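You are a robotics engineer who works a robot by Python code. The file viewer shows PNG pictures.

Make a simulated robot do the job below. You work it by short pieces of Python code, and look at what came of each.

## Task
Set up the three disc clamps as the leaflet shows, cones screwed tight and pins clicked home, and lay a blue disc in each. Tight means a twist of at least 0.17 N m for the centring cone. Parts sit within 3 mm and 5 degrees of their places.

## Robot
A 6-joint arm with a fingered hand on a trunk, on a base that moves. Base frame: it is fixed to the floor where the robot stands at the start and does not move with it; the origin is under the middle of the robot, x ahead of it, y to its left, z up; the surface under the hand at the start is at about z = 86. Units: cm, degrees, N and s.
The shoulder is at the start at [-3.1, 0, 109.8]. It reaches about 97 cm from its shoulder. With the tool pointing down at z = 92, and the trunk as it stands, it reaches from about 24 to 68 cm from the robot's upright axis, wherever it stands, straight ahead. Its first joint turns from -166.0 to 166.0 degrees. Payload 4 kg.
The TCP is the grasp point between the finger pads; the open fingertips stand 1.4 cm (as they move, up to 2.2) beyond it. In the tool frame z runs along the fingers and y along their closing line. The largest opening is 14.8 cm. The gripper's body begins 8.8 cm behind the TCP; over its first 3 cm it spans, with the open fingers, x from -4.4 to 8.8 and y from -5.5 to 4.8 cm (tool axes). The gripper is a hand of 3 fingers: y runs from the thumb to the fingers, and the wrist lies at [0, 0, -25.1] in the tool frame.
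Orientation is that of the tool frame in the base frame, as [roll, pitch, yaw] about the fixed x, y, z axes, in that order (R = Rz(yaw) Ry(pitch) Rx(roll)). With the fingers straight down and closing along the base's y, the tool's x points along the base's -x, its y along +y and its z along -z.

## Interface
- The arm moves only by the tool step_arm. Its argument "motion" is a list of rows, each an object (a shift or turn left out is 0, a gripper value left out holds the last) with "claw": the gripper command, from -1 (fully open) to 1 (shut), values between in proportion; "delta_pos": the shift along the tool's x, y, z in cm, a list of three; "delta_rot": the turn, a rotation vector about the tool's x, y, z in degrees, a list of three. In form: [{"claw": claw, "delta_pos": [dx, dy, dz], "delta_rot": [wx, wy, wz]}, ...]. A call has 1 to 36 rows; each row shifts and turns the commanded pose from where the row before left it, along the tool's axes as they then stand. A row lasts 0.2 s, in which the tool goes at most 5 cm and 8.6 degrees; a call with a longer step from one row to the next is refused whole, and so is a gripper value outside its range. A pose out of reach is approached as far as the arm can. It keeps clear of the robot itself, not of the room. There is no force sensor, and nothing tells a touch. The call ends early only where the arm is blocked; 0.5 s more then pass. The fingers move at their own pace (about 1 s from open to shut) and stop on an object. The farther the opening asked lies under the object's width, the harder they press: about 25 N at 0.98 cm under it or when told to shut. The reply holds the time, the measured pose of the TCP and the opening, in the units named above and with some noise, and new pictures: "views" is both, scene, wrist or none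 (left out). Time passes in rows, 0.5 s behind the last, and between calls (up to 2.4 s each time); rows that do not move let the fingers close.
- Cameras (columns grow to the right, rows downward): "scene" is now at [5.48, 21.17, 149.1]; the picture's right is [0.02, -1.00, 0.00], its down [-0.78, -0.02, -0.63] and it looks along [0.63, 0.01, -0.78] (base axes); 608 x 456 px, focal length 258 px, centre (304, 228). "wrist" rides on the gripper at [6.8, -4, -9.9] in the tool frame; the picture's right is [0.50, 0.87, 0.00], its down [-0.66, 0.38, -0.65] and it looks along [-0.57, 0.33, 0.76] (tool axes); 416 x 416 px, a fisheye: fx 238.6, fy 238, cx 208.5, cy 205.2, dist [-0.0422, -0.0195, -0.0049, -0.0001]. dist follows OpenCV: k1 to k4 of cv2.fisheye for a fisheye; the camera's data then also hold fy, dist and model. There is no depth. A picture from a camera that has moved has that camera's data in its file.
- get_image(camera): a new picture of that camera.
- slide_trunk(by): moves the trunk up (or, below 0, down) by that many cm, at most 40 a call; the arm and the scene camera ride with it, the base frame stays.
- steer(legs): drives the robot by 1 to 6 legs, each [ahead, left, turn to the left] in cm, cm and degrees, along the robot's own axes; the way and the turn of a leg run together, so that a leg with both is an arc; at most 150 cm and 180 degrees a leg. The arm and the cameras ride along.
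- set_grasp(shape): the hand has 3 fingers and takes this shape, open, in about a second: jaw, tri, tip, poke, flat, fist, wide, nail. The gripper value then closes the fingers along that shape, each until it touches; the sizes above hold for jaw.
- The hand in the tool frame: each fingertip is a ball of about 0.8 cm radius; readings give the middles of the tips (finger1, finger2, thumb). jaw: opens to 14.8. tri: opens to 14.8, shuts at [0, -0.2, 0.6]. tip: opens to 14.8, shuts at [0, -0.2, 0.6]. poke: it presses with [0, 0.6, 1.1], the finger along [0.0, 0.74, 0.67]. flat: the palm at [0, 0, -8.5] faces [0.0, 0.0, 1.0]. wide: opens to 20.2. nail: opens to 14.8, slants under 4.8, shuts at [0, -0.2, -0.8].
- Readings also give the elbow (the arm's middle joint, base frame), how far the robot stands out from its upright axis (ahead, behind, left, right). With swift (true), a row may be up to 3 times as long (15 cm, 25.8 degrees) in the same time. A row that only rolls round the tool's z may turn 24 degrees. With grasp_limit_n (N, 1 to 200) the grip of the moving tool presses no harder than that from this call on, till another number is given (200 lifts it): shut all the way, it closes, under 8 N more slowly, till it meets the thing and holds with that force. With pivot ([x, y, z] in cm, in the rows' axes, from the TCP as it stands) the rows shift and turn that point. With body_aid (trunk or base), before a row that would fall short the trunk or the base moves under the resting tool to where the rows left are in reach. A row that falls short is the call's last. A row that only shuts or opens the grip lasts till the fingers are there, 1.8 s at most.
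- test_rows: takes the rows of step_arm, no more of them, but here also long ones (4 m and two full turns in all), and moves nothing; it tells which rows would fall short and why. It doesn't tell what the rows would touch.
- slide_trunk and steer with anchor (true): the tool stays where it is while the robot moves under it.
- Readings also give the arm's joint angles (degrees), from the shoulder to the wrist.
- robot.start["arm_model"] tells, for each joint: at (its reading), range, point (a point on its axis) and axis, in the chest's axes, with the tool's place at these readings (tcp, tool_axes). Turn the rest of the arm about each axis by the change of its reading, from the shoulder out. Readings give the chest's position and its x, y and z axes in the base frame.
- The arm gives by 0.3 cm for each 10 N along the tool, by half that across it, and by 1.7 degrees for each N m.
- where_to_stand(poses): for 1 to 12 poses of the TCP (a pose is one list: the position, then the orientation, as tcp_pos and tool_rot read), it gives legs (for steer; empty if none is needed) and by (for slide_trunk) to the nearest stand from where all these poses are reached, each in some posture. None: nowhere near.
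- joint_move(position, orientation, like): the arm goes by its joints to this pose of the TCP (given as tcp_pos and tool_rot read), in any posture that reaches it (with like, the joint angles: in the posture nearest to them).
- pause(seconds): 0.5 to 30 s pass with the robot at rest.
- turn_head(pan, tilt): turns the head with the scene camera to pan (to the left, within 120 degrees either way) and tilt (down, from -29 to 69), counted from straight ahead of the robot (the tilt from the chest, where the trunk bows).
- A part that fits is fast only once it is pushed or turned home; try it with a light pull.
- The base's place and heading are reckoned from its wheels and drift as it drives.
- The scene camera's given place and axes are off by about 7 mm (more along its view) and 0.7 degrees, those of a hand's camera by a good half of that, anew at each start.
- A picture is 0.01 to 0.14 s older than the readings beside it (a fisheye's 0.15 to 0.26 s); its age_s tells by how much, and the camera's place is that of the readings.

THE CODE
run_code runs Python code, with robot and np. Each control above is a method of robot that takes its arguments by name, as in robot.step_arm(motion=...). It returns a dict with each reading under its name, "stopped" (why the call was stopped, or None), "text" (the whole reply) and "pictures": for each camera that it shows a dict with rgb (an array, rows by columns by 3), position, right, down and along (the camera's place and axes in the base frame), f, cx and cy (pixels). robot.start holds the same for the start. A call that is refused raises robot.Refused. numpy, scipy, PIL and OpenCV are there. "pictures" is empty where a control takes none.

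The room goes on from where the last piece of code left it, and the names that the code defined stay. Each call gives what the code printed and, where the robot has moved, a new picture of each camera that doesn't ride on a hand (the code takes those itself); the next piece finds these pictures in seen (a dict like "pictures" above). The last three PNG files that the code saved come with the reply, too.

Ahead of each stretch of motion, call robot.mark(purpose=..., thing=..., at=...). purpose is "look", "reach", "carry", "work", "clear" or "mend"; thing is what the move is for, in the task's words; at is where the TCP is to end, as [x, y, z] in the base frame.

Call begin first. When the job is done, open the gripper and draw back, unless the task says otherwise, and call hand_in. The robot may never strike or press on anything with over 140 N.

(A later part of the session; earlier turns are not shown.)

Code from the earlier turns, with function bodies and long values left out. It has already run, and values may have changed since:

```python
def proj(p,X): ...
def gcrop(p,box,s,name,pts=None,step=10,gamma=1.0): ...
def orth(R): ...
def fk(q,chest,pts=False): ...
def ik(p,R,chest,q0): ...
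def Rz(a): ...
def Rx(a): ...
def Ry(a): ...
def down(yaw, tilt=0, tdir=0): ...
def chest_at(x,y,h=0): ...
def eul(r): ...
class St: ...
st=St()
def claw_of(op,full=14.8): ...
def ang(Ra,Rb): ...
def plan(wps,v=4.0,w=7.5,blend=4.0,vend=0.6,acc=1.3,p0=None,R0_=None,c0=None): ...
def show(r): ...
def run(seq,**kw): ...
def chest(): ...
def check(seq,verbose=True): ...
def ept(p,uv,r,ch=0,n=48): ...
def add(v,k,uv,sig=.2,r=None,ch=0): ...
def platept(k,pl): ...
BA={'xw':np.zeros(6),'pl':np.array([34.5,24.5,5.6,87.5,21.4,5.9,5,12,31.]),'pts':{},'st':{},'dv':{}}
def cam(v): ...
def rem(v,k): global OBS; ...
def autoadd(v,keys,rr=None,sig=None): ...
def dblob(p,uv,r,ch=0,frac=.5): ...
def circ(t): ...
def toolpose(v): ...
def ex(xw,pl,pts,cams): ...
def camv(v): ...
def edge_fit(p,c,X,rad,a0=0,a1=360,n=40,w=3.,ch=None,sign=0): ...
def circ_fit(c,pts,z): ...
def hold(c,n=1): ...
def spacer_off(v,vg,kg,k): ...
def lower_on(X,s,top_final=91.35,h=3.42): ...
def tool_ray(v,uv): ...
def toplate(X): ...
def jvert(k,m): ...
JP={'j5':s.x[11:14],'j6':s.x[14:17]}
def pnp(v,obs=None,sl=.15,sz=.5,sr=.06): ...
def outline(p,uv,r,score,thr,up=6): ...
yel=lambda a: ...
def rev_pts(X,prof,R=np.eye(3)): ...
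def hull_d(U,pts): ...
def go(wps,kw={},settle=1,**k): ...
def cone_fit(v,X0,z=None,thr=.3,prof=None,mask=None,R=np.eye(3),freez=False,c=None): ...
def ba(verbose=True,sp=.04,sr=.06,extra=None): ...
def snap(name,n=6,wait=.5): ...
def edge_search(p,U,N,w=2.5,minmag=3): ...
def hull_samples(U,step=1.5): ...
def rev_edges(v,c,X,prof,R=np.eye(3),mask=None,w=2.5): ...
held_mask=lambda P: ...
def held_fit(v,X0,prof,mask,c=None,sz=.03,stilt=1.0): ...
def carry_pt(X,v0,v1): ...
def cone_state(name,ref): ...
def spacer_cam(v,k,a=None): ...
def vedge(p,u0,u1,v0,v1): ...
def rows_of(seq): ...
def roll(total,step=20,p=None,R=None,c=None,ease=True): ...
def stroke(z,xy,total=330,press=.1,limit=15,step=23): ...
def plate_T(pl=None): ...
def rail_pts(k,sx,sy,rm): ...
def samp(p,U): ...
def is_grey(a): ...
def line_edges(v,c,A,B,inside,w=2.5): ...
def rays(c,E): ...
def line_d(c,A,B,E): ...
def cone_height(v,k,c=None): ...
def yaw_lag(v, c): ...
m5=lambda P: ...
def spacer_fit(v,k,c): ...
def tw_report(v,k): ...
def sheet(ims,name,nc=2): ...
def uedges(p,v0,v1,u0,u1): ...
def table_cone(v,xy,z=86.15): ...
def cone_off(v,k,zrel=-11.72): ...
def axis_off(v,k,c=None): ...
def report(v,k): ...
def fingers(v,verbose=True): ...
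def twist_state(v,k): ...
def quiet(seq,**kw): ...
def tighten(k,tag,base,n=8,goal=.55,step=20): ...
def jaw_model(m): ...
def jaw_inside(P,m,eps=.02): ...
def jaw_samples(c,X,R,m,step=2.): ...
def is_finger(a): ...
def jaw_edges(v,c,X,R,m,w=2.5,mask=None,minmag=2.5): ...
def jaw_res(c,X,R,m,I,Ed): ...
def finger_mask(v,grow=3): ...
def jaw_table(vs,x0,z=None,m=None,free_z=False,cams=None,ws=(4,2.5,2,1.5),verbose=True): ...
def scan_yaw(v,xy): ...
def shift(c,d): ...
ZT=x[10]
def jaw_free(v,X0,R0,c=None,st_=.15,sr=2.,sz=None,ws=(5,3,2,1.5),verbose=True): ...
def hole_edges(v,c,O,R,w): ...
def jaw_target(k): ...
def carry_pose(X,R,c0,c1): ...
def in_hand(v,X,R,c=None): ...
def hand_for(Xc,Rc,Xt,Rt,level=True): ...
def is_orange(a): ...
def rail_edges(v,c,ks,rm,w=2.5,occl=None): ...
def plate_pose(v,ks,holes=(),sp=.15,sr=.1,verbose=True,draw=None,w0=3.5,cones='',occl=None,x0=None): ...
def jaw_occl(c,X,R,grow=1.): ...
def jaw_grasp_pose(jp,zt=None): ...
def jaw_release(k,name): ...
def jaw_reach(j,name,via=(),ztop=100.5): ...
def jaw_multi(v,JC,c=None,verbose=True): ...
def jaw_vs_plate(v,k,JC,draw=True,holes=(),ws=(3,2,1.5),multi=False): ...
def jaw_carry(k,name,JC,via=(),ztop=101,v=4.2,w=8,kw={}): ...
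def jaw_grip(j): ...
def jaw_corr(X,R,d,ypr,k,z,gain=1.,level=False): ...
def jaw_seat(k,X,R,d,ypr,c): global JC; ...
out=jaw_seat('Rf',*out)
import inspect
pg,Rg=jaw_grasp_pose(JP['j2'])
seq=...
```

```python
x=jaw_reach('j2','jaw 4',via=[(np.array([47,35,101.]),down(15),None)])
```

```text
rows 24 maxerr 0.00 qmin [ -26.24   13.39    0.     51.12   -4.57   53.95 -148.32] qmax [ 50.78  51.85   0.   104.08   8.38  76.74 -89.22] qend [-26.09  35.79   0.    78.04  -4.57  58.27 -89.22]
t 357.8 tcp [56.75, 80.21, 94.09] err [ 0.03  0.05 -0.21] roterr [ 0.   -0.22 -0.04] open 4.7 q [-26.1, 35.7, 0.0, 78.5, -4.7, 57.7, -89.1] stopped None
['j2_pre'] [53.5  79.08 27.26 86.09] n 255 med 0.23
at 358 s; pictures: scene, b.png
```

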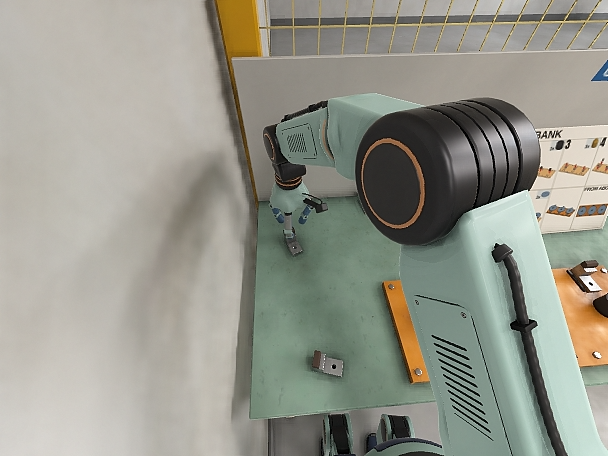

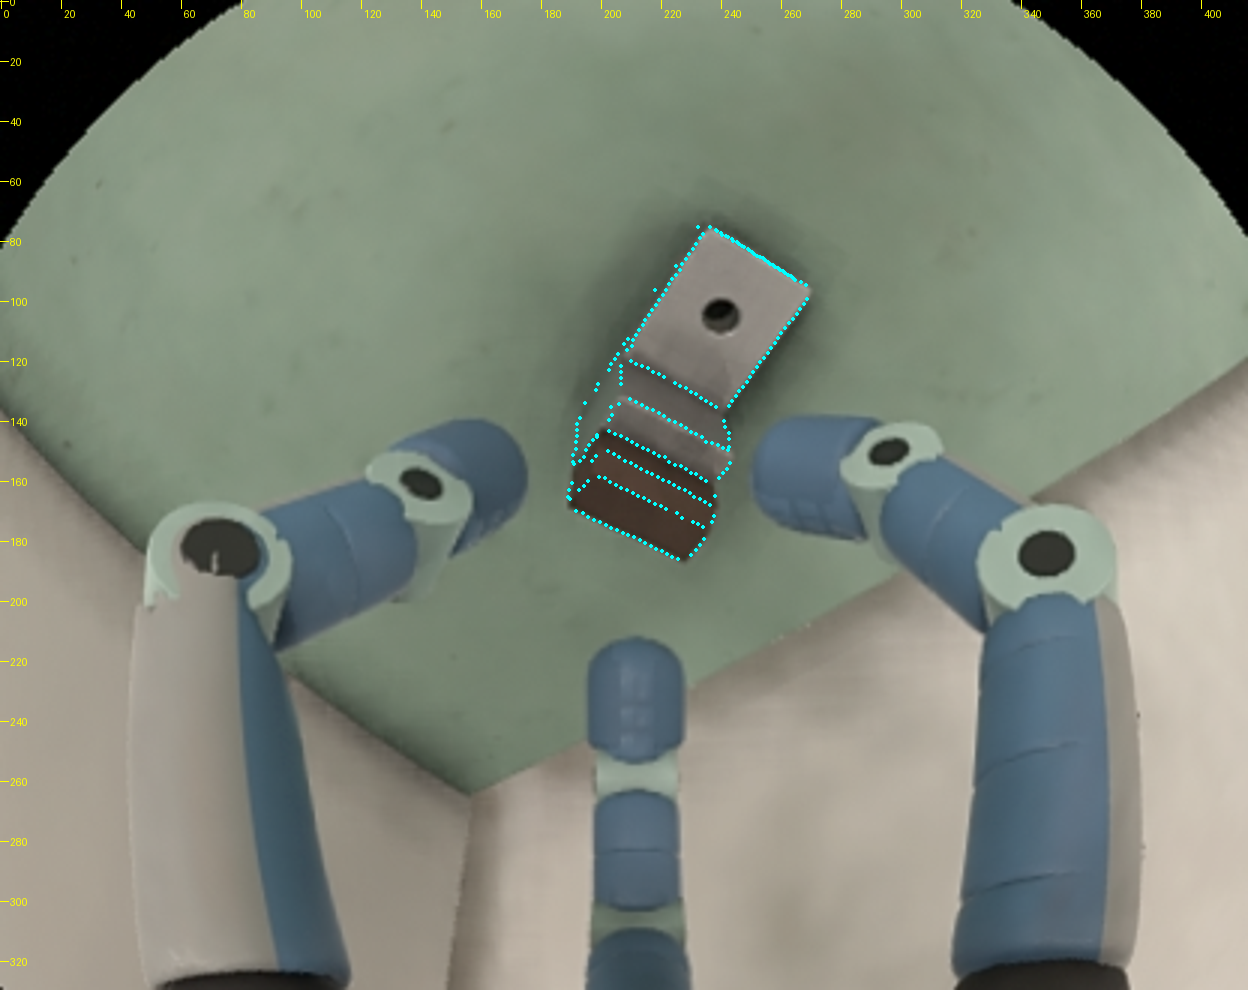

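```python
JC=jaw_grip('j2')
```

```text
t 361.1 tcp [56.65, 80.12, 89.07] err [-0.03 -0.03 -0.3 ] roterr [ 0.14 -0.27  0.14] open 2.37 q [-25.7, 39.4, 0.0, 80.5, -4.9, 52.0, -88.9] stopped None
[[1.76, 0.73, 0.41], [-1.6, 0.69, 0.46], [0.01, -1.28, 0.32]]
starts [(125.0, -0.15, 3), (102.0, -0.3, 0), (99.0, 0, 0)]
j2_grasp jaw [53.39 78.93 86.36] ypr [28.62  0.16 -2.85] moved [ 0.06 -0.09  0.26 -2.44 -0.82 -0.47] n 315 med 0.21
in tool [3.46 0.44 2.69]
at 361 s; pictures: scene, c.png
```

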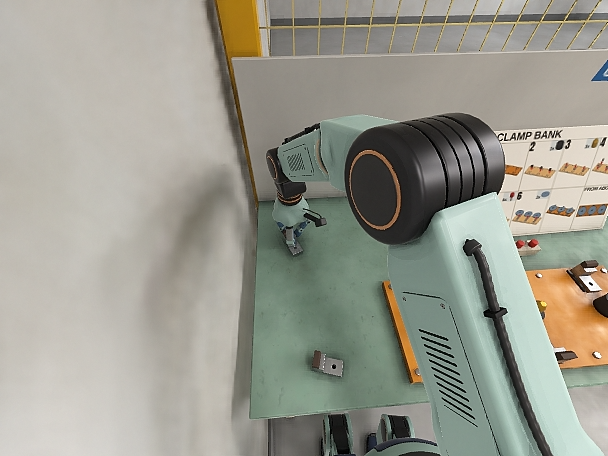

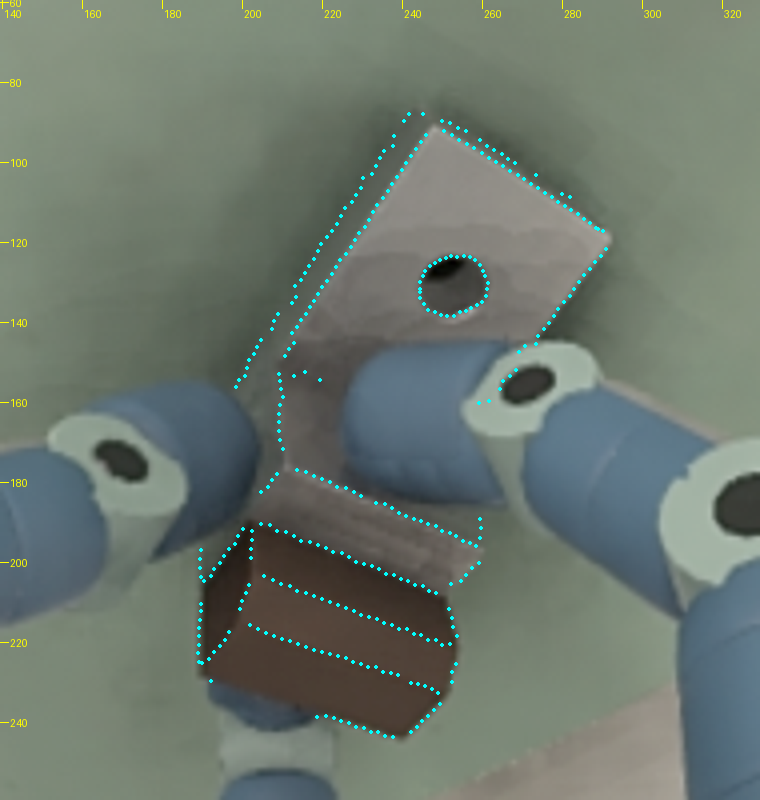

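```python
out=jaw_carry('Mf','jaw 4',JC)
```

```text
rows 21 maxerr 0.00 qmin [ -26.27   12.49    0.     76.87   -4.77   45.41 -135.05] qmax [ 36.46  38.54   0.   105.18   7.31  64.29 -88.88] qend [  36.     25.84    0.    101.78    7.31   45.41 -135.05]
t 365.8 tcp [43.98, 25.49, 92.2] err [-0.1  -0.06 -0.32] roterr [-0.09 -0.21 -0.13] open 2.22 q [36.2, 25.9, 0.0, 102.1, 7.3, 44.9, -135.1] stopped None
plate_pose Mf_hov [-0.05  0.04 -0.08 -0.03  0.07 -0.03] +- [0.05 0.04 0.03] n 78 40 137 med 0.14 []
  offset s,t,z (cm) [ 0.05 -0.    1.06] ypr [-1.   -0.5  -2.73] cam in cmd [ 6.57 -4.01 -9.5 ]
at 366 s; pictures: scene, b.png, a.png
```

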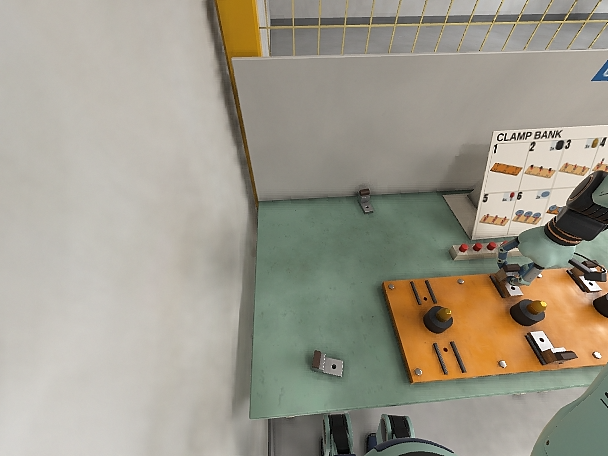

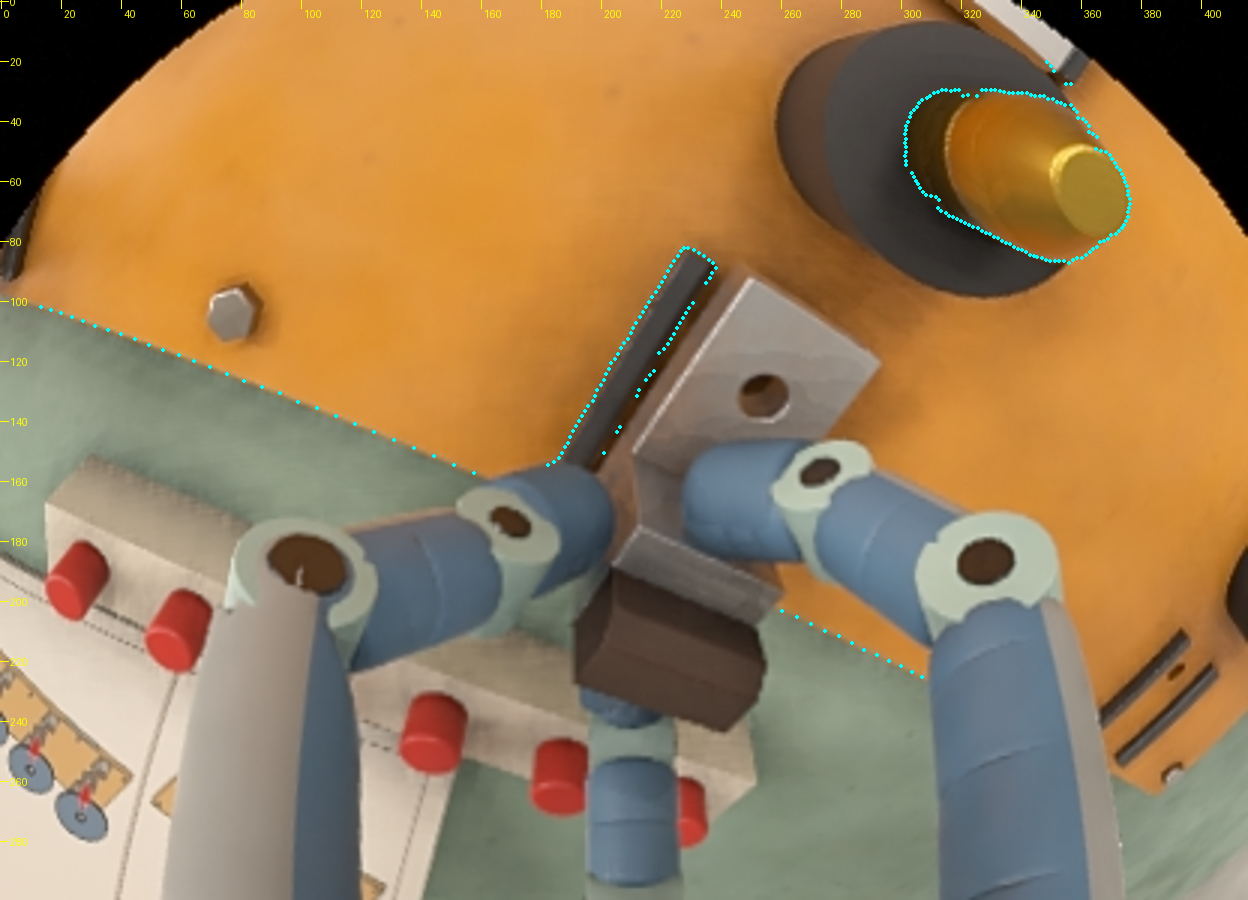

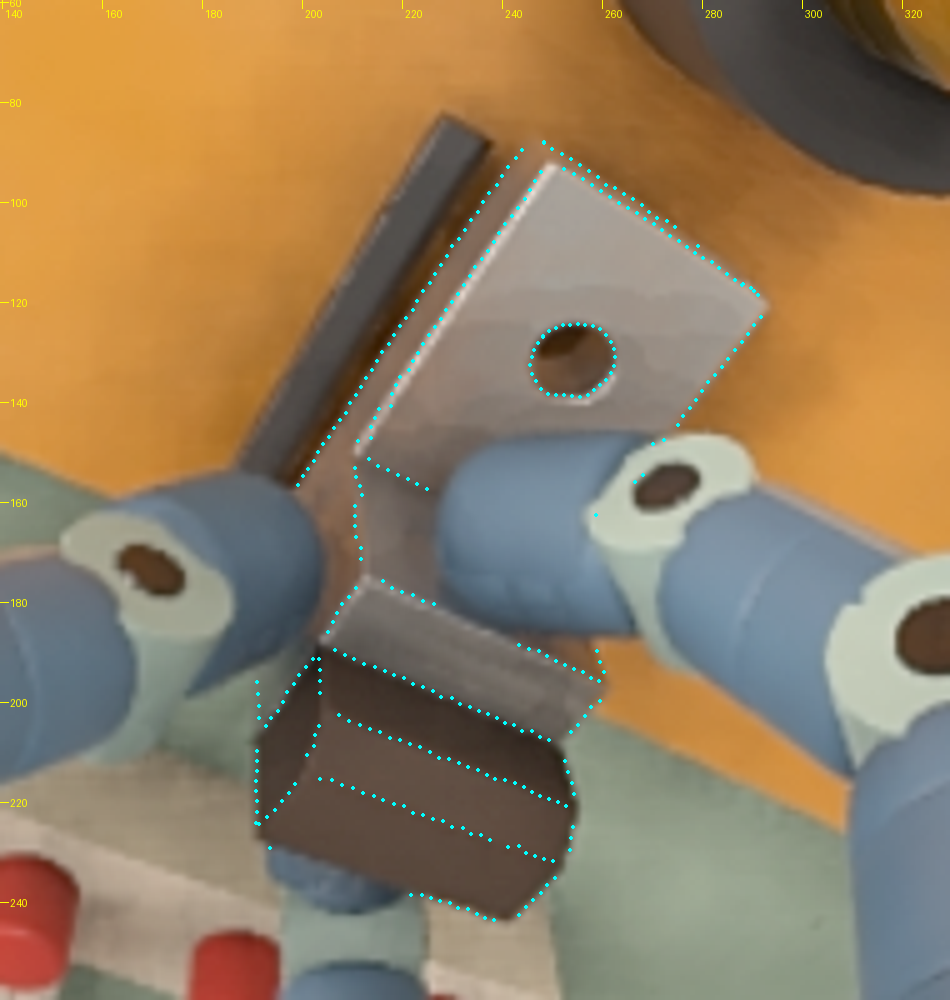

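```python
out=jaw_seat('Mf',*out)
```

```text
plate_pose Mf_lo [ 0.06 -0.02 -0.11 -0.03  0.11 -0.01] +- [0.06 0.05 0.03] n 67 39 141 med 0.13 []
  offset s,t,z (cm) [0.1  0.05 0.64] ypr [ 0.02 -0.63 -0.12] cam in cmd [ 6.5  -4.04 -9.52]
plate_pose Mf_seat [ 0.08 -0.08  0.03 -0.03  0.02 -0.01] +- [0.03 0.03 0.03] n 59 36 140 med 0.16 []
  offset s,t,z (cm) [-0.07  0.05 -0.02] ypr [-0.01 -0.09  0.43] cam in cmd [ 6.56 -3.98 -9.52]
at 369 s; pictures: scene, b.png, a.png
```

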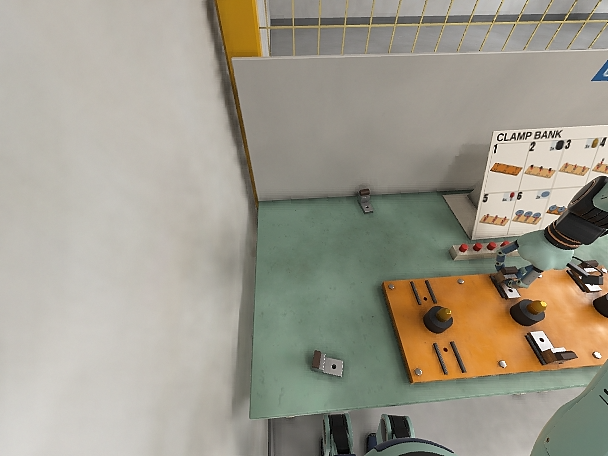

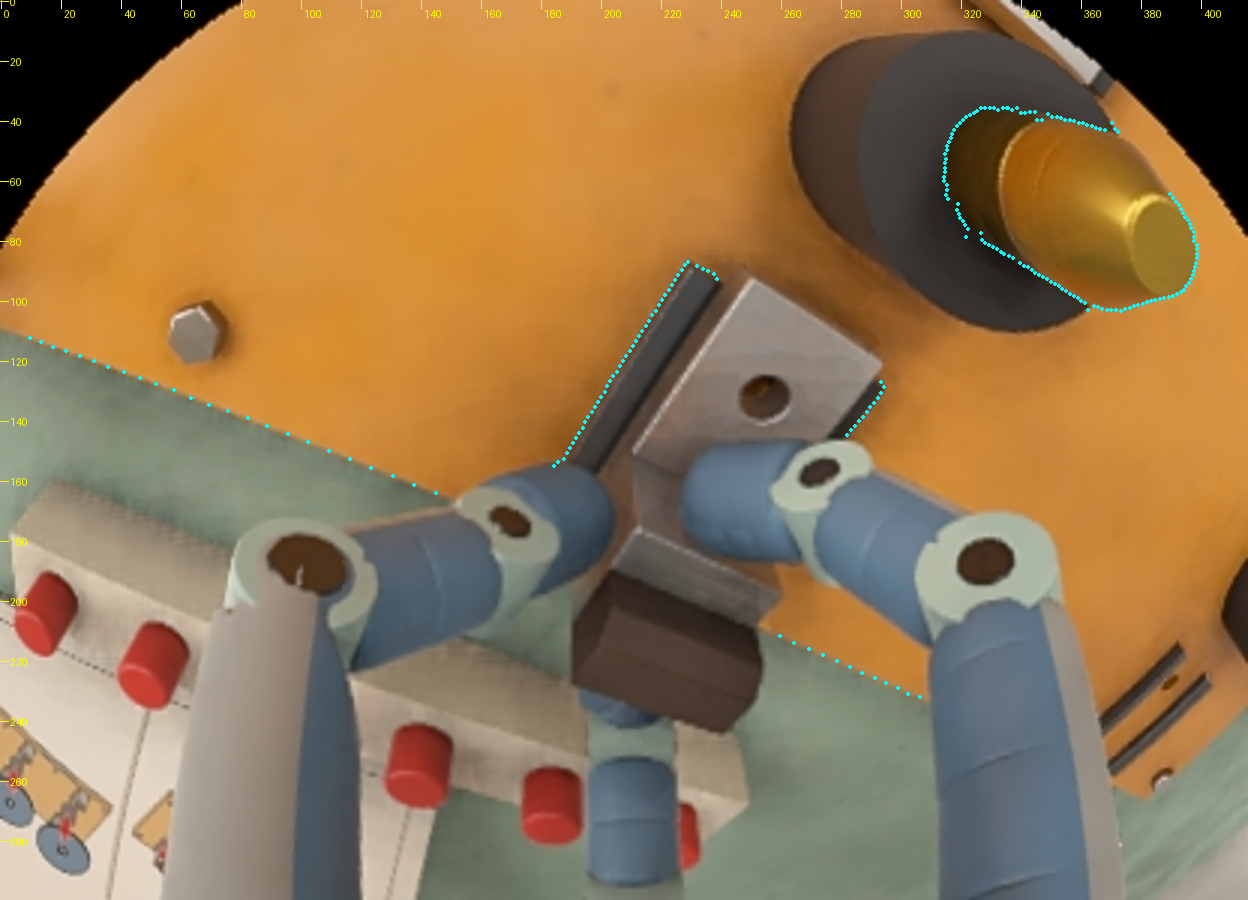

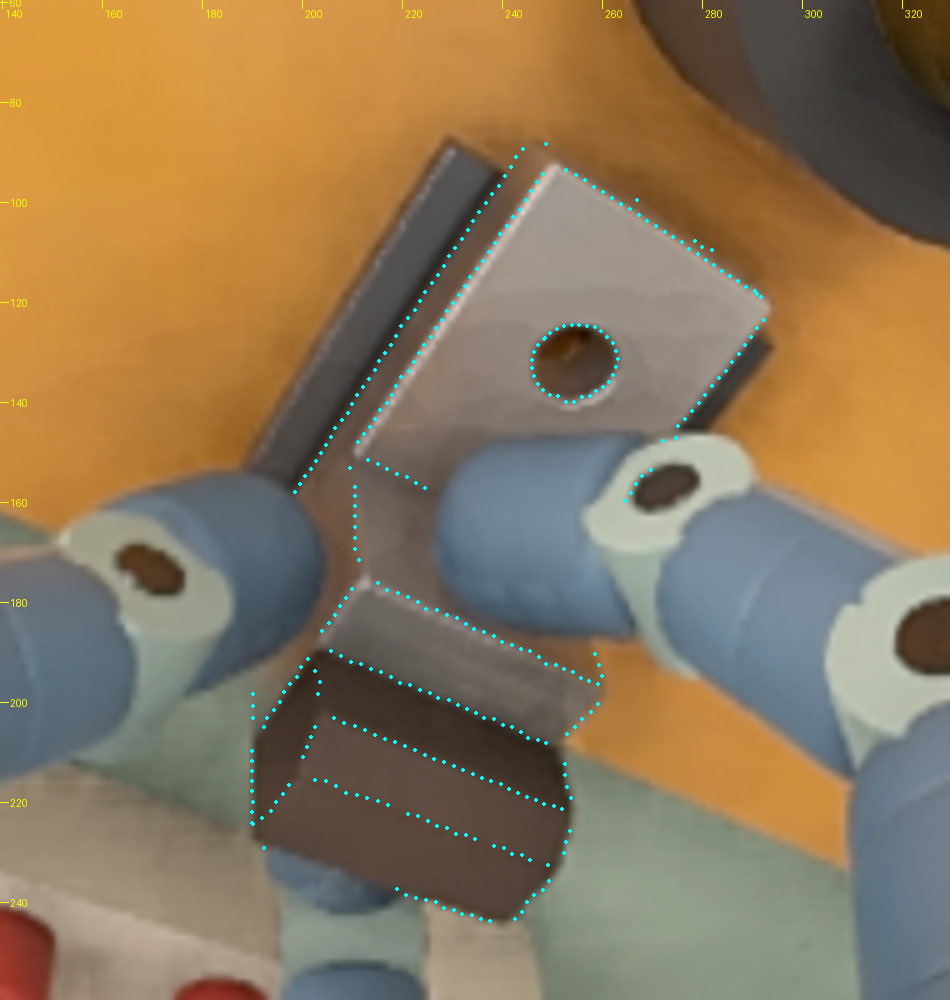

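```python
jaw_release('Mf','jaw 4')
def side_pose(jp):
    a=BA['pl'][2];R=down(a-90,13,a);C=np.r_[jp[:2],ZT]+Rz(jp[2])@[3.35,0,3.4]
    return C-R@[0,1.32,.5]+[0,0,.2],R
pg,Rg=side_pose(JP['j5']);ph=pg-Rg[:,2]*6
print(pg,toplate(pg),toplate(ph),Rg)
robot.mark(purpose='reach',thing='jaw 5',at=list(pg))
go([(np.r_[st.p[:2],100.5],None,None),(np.array([50,42,101.]),down(-35,4,5.5),None),(pg-Rg[:,2]*11.5-[1,0,0],Rg,claw_of(5.2)),(ph,Rg,claw_of(5.2))],blend=4.5,v=4.3,w=8,settle=0,vend=.4)
v='j5_pre0';p=snap(v);x,D=jaw_table([v],JP['j5'],free_z=True);print(x)
c=camv(v);W=np.array([np.r_[BA['pl'][:2],0]+Rz(BA['pl'][2])@[44.1,y,ZT] for y in np.arange(10,50,1.)])
gcrop(p,(0,0,416,416),3,'b.png',gamma=.8,step=20,pts=np.vstack([D[v][1],proj(c,W)]))
```

```text
plate_pose Mf_rel [ 0.08 -0.09  0.03 -0.02  0.02  0.01] +- [0.03 0.03 0.03] n 68 40 145 med 0.15 []
  offset s,t,z (cm) [-0.08  0.04 -0.01] ypr [0.19 0.14 0.24] cam in cmd [ 6.57 -3.98 -9.55]
[71.56 57.17 89.91] [39.72 28.18 89.91] [38.37 28.18 95.76] [[-0.1   0.97  0.22]
 [ 1.    0.09  0.02]
 [-0.    0.22 -0.97]]
rows 19 maxerr 0.00 qmin [  -1.81   13.81    0.     71.      0.74   47.66 -138.45] qmax [ 37.28  37.83   0.   103.79   9.42  56.68  -4.18] qend [-1.81 37.83  0.   71.    0.75 49.33 -4.19]
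t 374.9 tcp [70.25, 57.11, 95.56] err [ 0.03  0.07 -0.2 ] roterr [ 0.3   0.03 -0.12] open 5.12 q [-1.7, 37.7, 0.0, 71.6, 1.0, 48.9, -4.3] stopped None
['j5_pre0'] [69.78 56.56 15.01 86.1 ] n 230 med 0.20
[69.78 56.56 15.01 86.1 ]
at 375 s; pictures: scene, a.png, b.png
```

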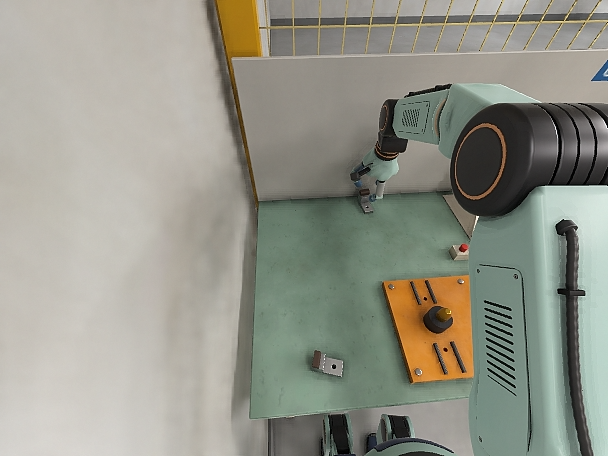

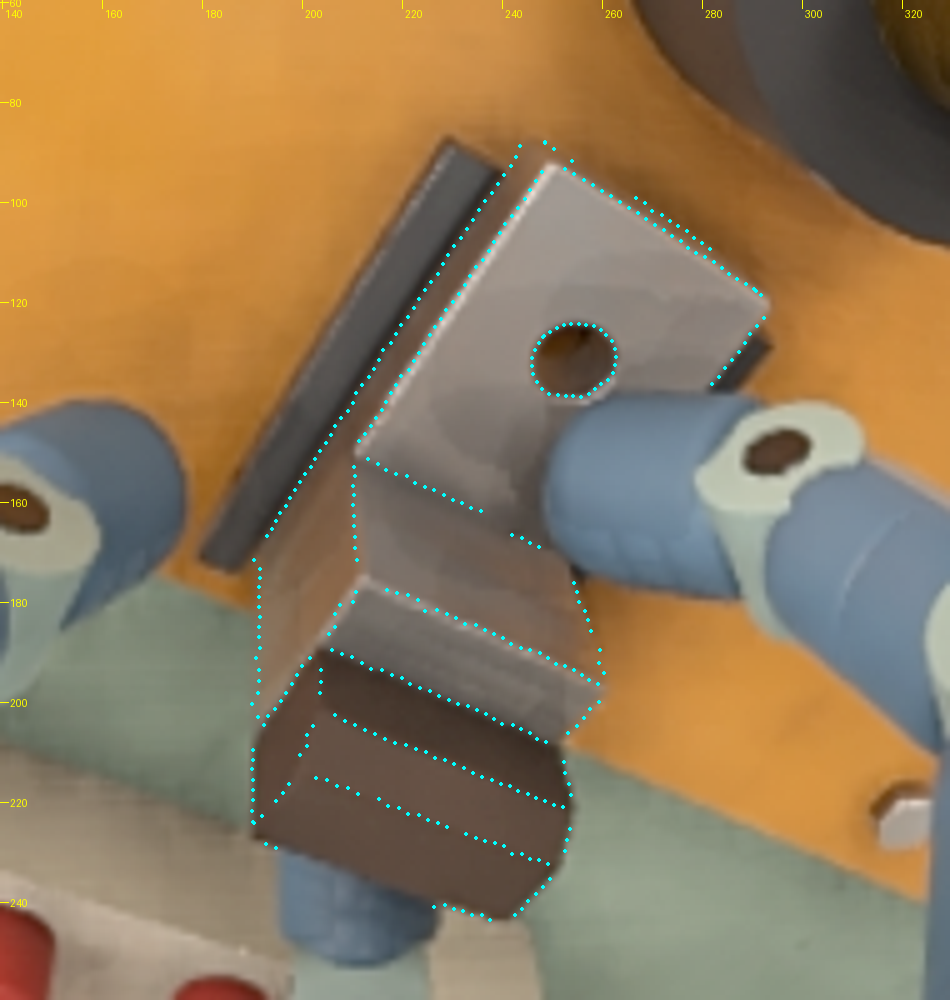

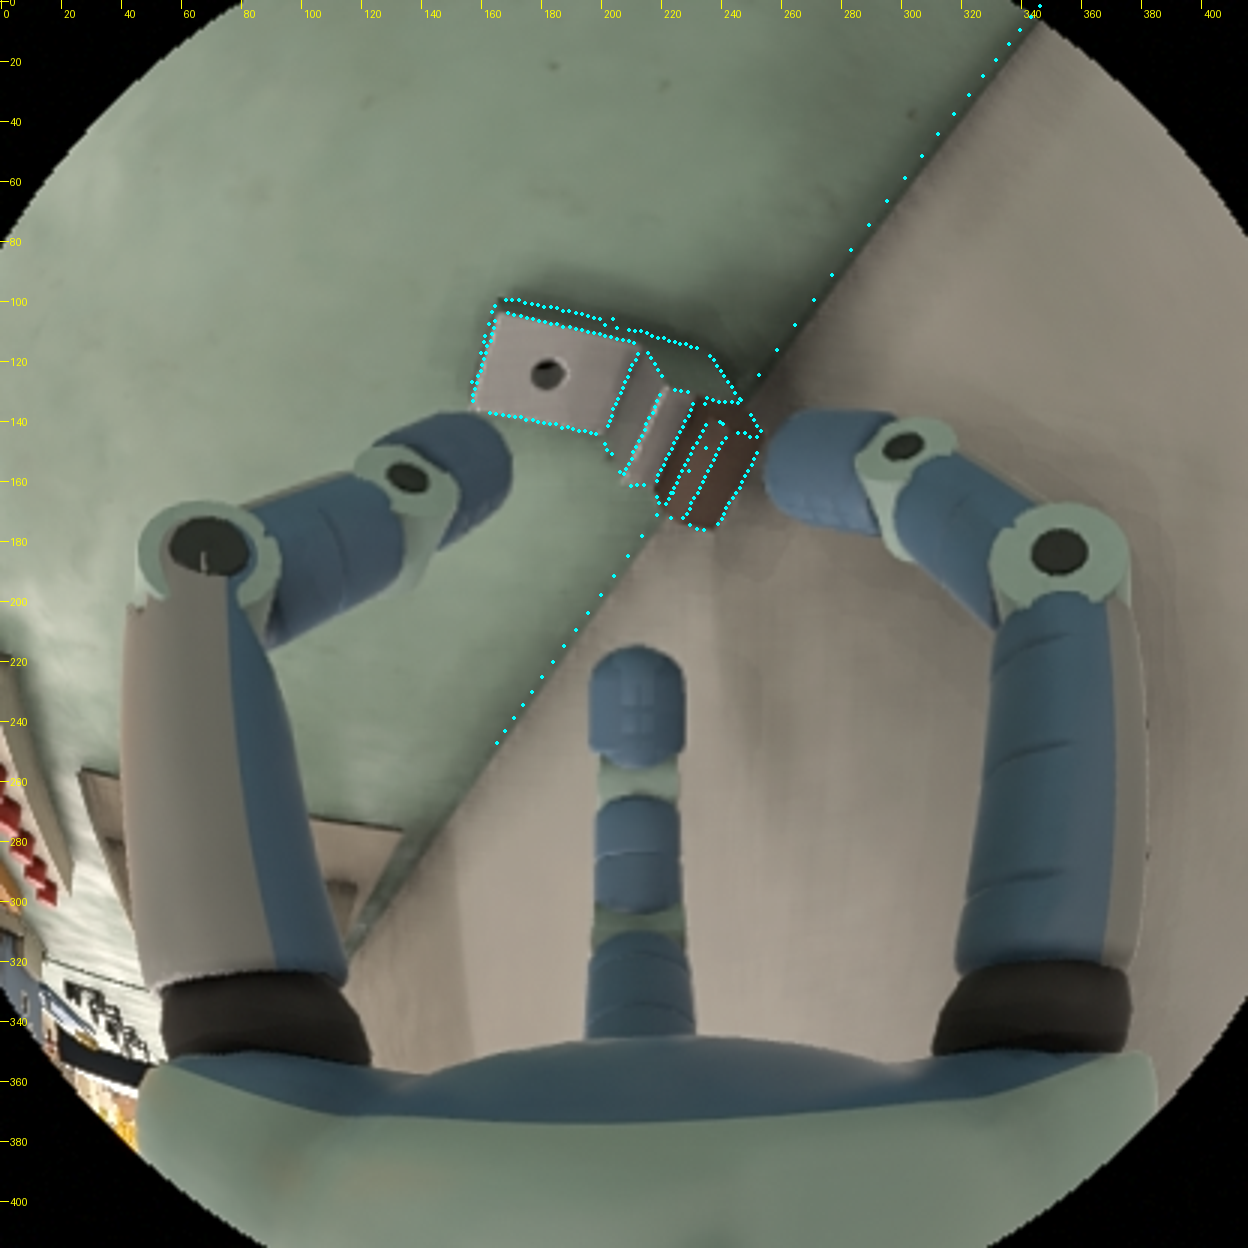

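```python
JP['j5']=x[:3].copy()
pg,Rg=side_pose(JP['j5'])
seq=plan([(pg,Rg,claw_of(5.1))],v=1.8,vend=.5);assert check(seq)
seq+=[(pg,Rg,claw_of(4.0)),(pg,Rg,claw_of(2.8))]
run(seq);v='j5_side';p=snap(v,wait=0);print(p['tips'].tolist())
x,D=jaw_table([v],JP['j5'],free_z=True)
gcrop(p,(60,40,360,300),4,'b.png',gamma=.8,step=20,pts=D[v][1])
```

```text
rows 5 maxerr 0.00 qmin [-1.98 38.89  0.   68.59  0.71 45.2  -4.17] qmax [-1.84 44.37  0.   70.73  0.74 48.54 -4.05] qend [-1.98 44.37  0.   68.59  0.71 45.2  -4.05]
t 378.3 tcp [71.55, 57.28, 89.81] err [-0.08 -0.01 -0.1 ] roterr [ 0.31 -0.07 -0.02] open 3.12 q [-1.9, 44.1, 0.0, 69.1, 1.0, 44.8, -4.3] stopped None
[[2.15, 0.75, 0.5], [-2.12, 0.81, 0.52], [0.02, -1.79, 0.43]]
['j5_side'] [69.49 56.9  11.56 86.36] n 163 med 0.24
at 378 s; pictures: scene, b.png
```

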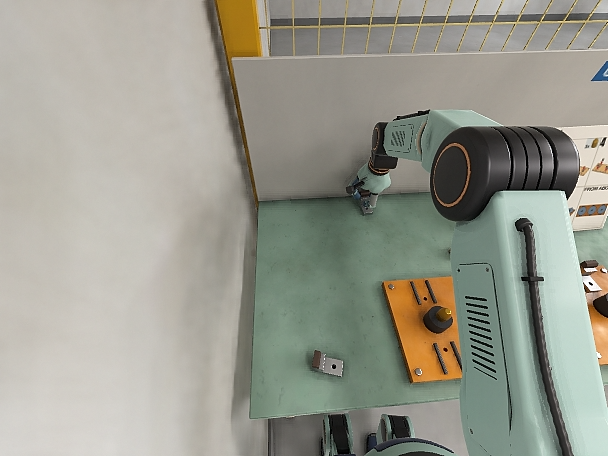

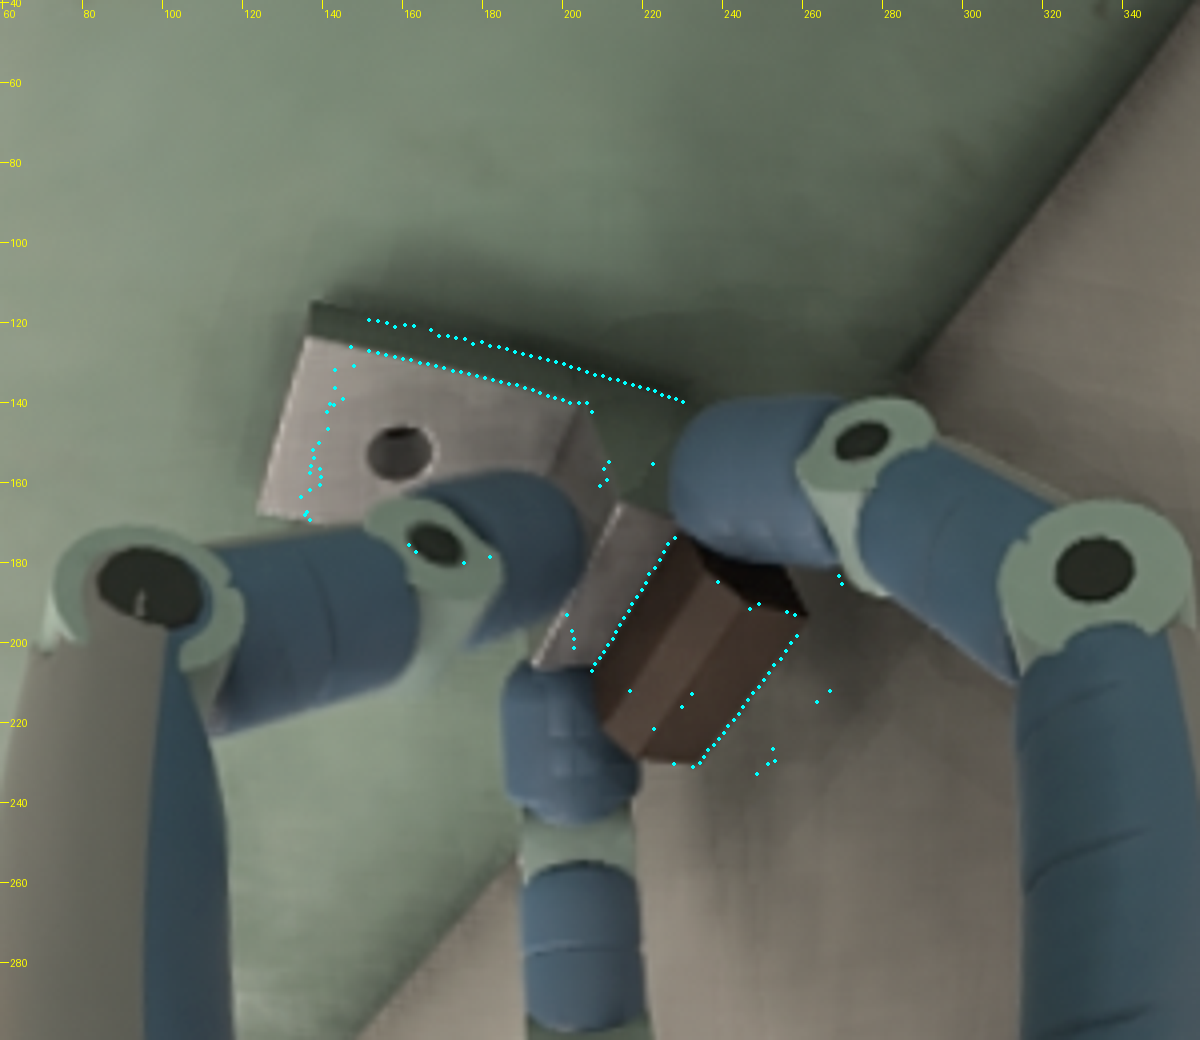

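```python
best=[]
for ds in (-.3,-.6,-.9,-1.2):
    x0=np.r_[x[:2]+(Rz(11)@[ds,0,0])[:2],11.]
    xx,D=jaw_table([v],x0,free_z=True,verbose=False);best.append((len(D[v][1]),xx))
print(best)
xs=max(best,key=lambda b:b[0])[1]
dv=Rz(5.5)@[-5.8,0,0]
robot.mark(purpose='work',thing='jaw 5',at=list(st.p+dv))
go([(st.p+dv,None,None)],v=1.8,vend=.5,settle=0)
quiet([(st.p,st.R,claw_of(4.0)),(st.p,st.R,claw_of(5.2))])
v='j5_side2';p=snap(v,wait=0)
x,D=jaw_table([v],np.r_[xs[:2]+dv[:2],xs[2]],free_z=True,ws=(6,4,2.5,2,1.5))
gcrop(p,(60,40,360,300),4,'b.png',gamma=.8,step=20,pts=D[v][1])
```

```text
[(163, array([68.76, 57.03, 10.97, 86.92])), (260, array([68.84, 56.61, 11.61, 86.03])), (260, array([68.84, 56.61, 11.61, 86.03])), (169, array([68.4 , 56.54, 11.61, 86.07]))]
rows 5 maxerr 0.00 qmin [-1.92 35.95  0.   71.77  0.76 36.61 -4.75] qmax [-1.62 42.81  0.   85.61  1.07 43.59 -4.15] qend [-1.62 35.95  0.   85.61  1.07 36.61 -4.75]
t 379.9 tcp [65.89, 56.71, 89.76] err [ 0.04 -0.03 -0.15] roterr [ 0.21 -0.08 -0.12] open 3.09 q [-1.5, 35.8, 0.0, 86.1, 1.4, 36.1, -5.0] stopped None
['j5_side2'] [63.48 56.2  10.13 86.06] n 312 med 0.22
at 381 s; pictures: scene, b.png
```

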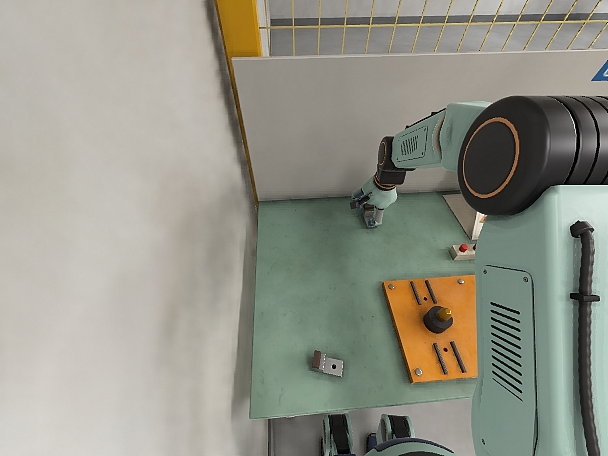

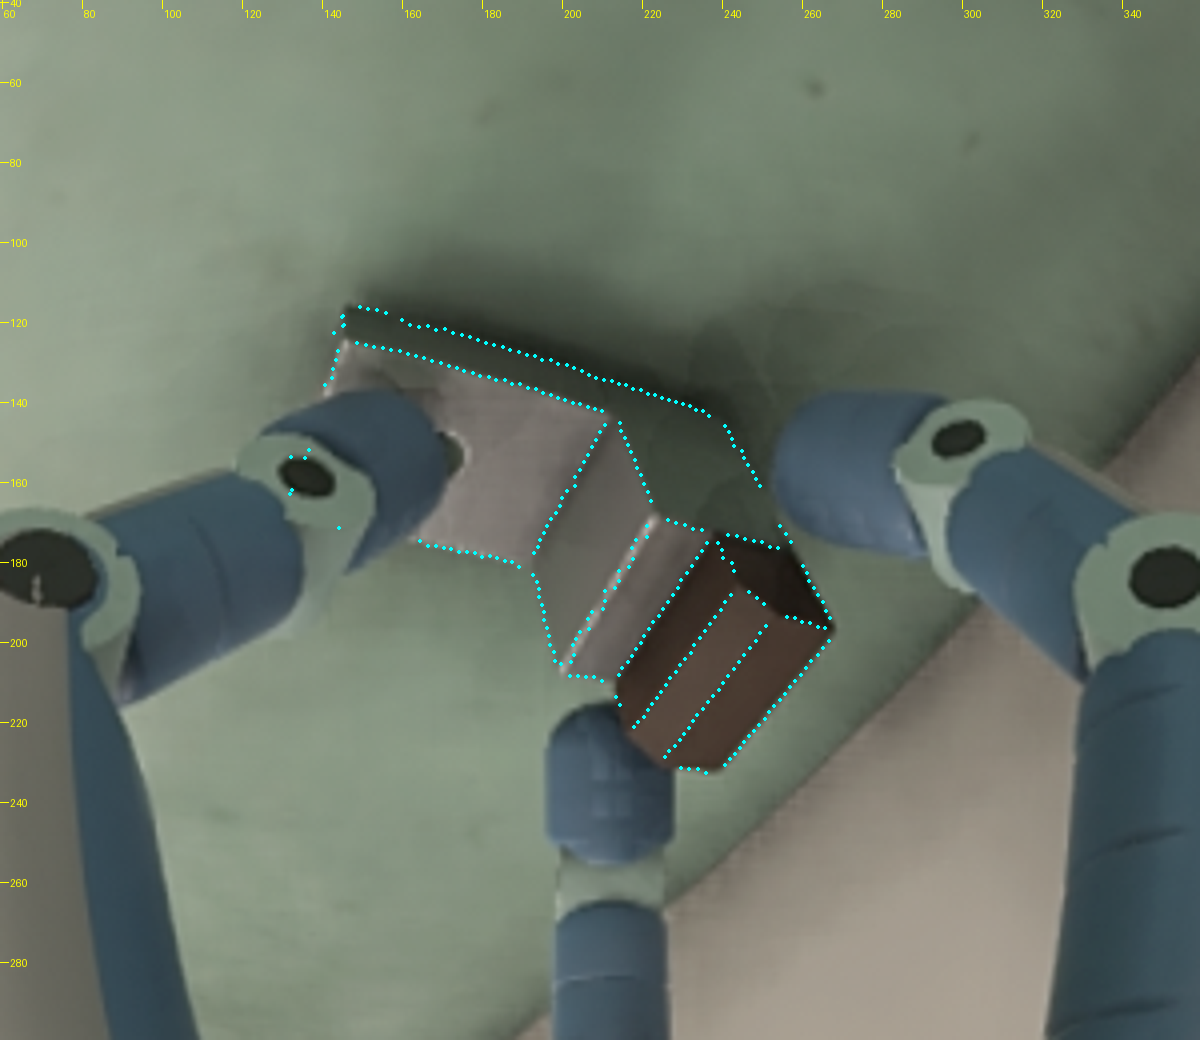

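```python
JP['j5']=x[:3].copy()
pg,Rg=jaw_grasp_pose(JP['j5']);robot.mark(purpose='reach',thing='jaw 5',at=list(pg))
go([(st.p+[0,0,3.8],None,None),(np.r_[(st.p[:2]+pg[:2])/2,95.2],down(-45,4,5.5),None),(np.r_[pg[:2],94.3],Rg,claw_of(4.6))],blend=2,v=3,w=8.3,settle=0)
v='j5_pre';p=snap(v);x,D=jaw_table([v],JP['j5'],free_z=True);assert np.abs(x[:2]-JP['j5'][:2]).max()<.4;JP['j5']=x[:3].copy()
gcrop(p,(0,0,416,330),3,'b.png',gamma=.8,step=20,pts=D[v][1])
JC=jaw_grip('j5')
```

```text
rows 15 maxerr 0.00 qmin [ -1.65  32.83   0.    63.87  -0.27  37.97 -98.48] qmax [-1.32 42.24  0.   85.35  1.66 65.02 -4.64] qend [ -1.56  42.24   0.    63.87  -0.27  65.02 -98.48]
t 384.6 tcp [66.8, 56.21, 94.16] err [-0.05 -0.08 -0.14] roterr [ 0.2   0.04 -0.03] open 4.67 q [-1.4, 42.1, 0.0, 64.2, -0.1, 64.8, -98.7] stopped None
['j5_pre'] [63.42 56.33  9.8  86.27] n 248 med 0.22
t 387.6 tcp [66.73, 56.36, 89.16] err [-0.09 -0.08 -0.21] roterr [0.2  0.03 0.2 ] open 2.81 q [-1.5, 45.7, 0.0, 66.1, -0.1, 59.4, -98.5] stopped None
[[1.65, 0.74, 0.43], [-1.7, 0.74, 0.38], [0.03, -1.62, 0.31]]
starts [(81.0, -0.3, 3), (68.0, -0.3, -3), (62.0, -0.45, 0)]
j5_grasp jaw [63.43 56.04 86.26] ypr [10.76 -0.04 -2.49] moved [ 0.1  -0.15  0.31 -2.38 -0.4  -1.05] n 296 med 0.23
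in tool [3.31 0.24 2.9 ]
at 388 s; pictures: scene, b.png, c.png
```

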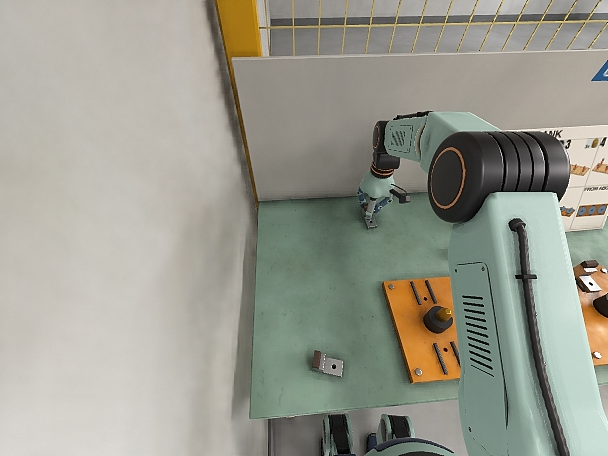

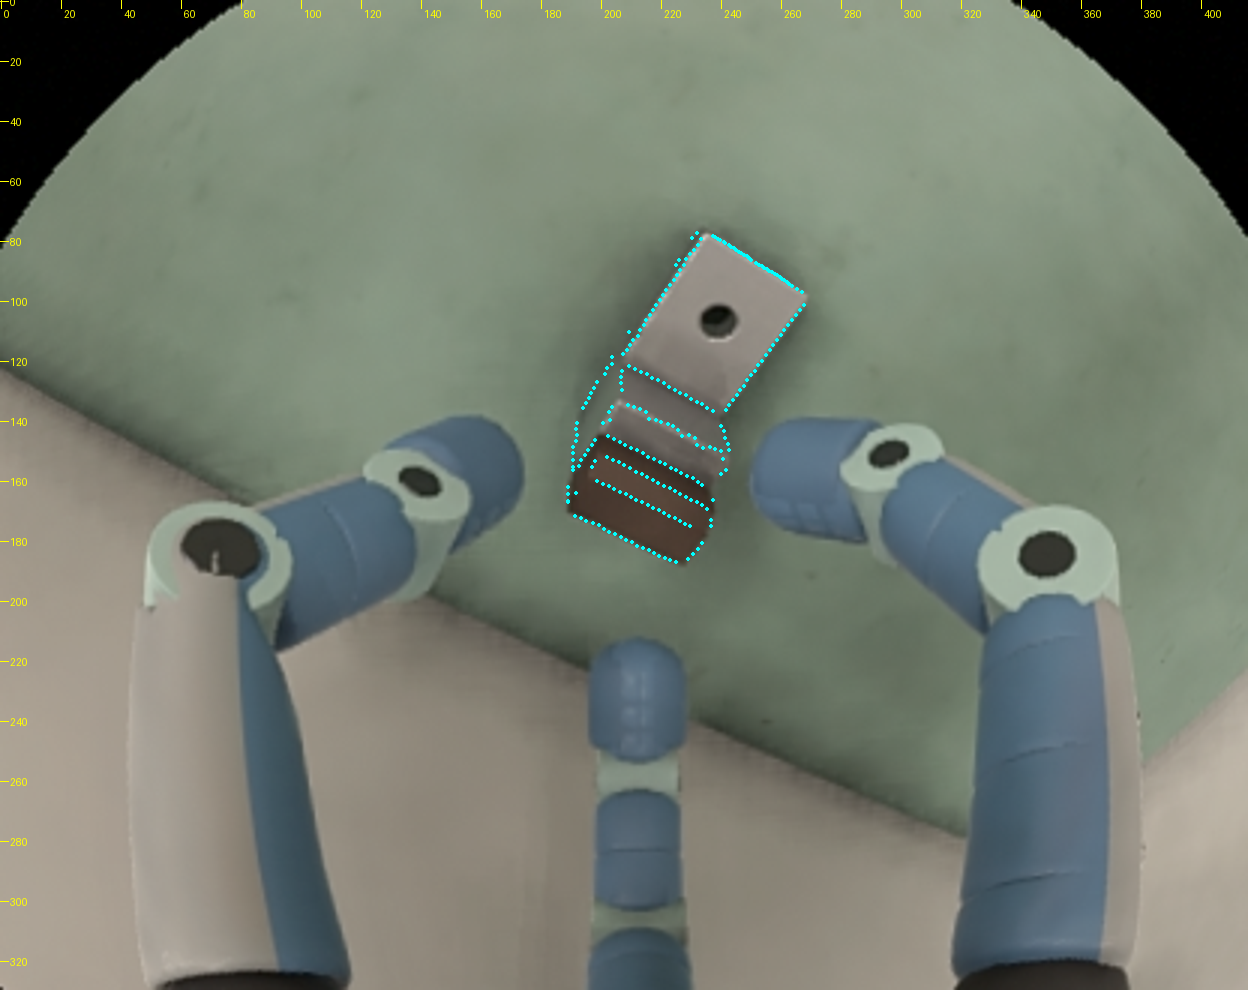

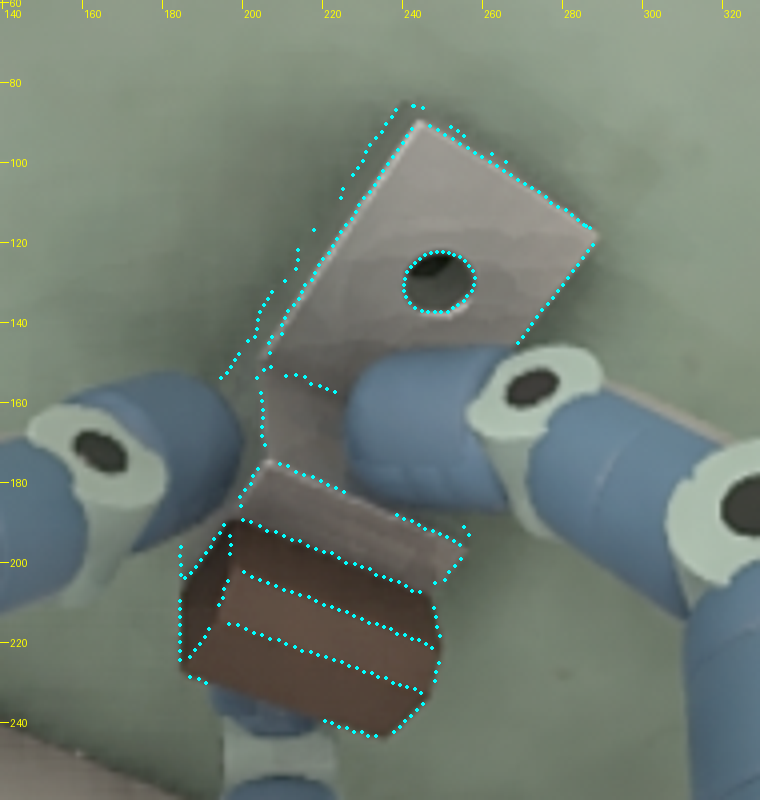

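```python
out=jaw_carry('Lf','jaw 5',JC,ztop=98)
```

```text
rows 13 maxerr 0.00 qmin [  -1.69    8.15    0.     64.65   -0.3    35.57 -108.99] qmax [ 11.87  44.7    0.   123.11   3.1   66.48 -97.99] qend [  11.78   12.67    0.    123.11    3.1    35.57 -108.99]
t 390.7 tcp [41.93, 46.64, 92.31] err [-0.06 -0.05 -0.16] roterr [-0.   -0.    0.17] open 2.76 q [11.9, 12.8, 0.0, 123.1, 3.0, 35.5, -109.2] stopped None
plate_pose Lf_hov [ 0.06  0.04 -0.1  -0.03  0.21  0.1 ] +- [0.04 0.03 0.02] n 89 94 137 med 0.11 []
  offset s,t,z (cm) [ 0.19 -0.04  1.33] ypr [-0.06 -0.17 -3.58] cam in cmd [ 6.35 -4.1  -9.64]
at 391 s; pictures: scene, b.png, a.png
```

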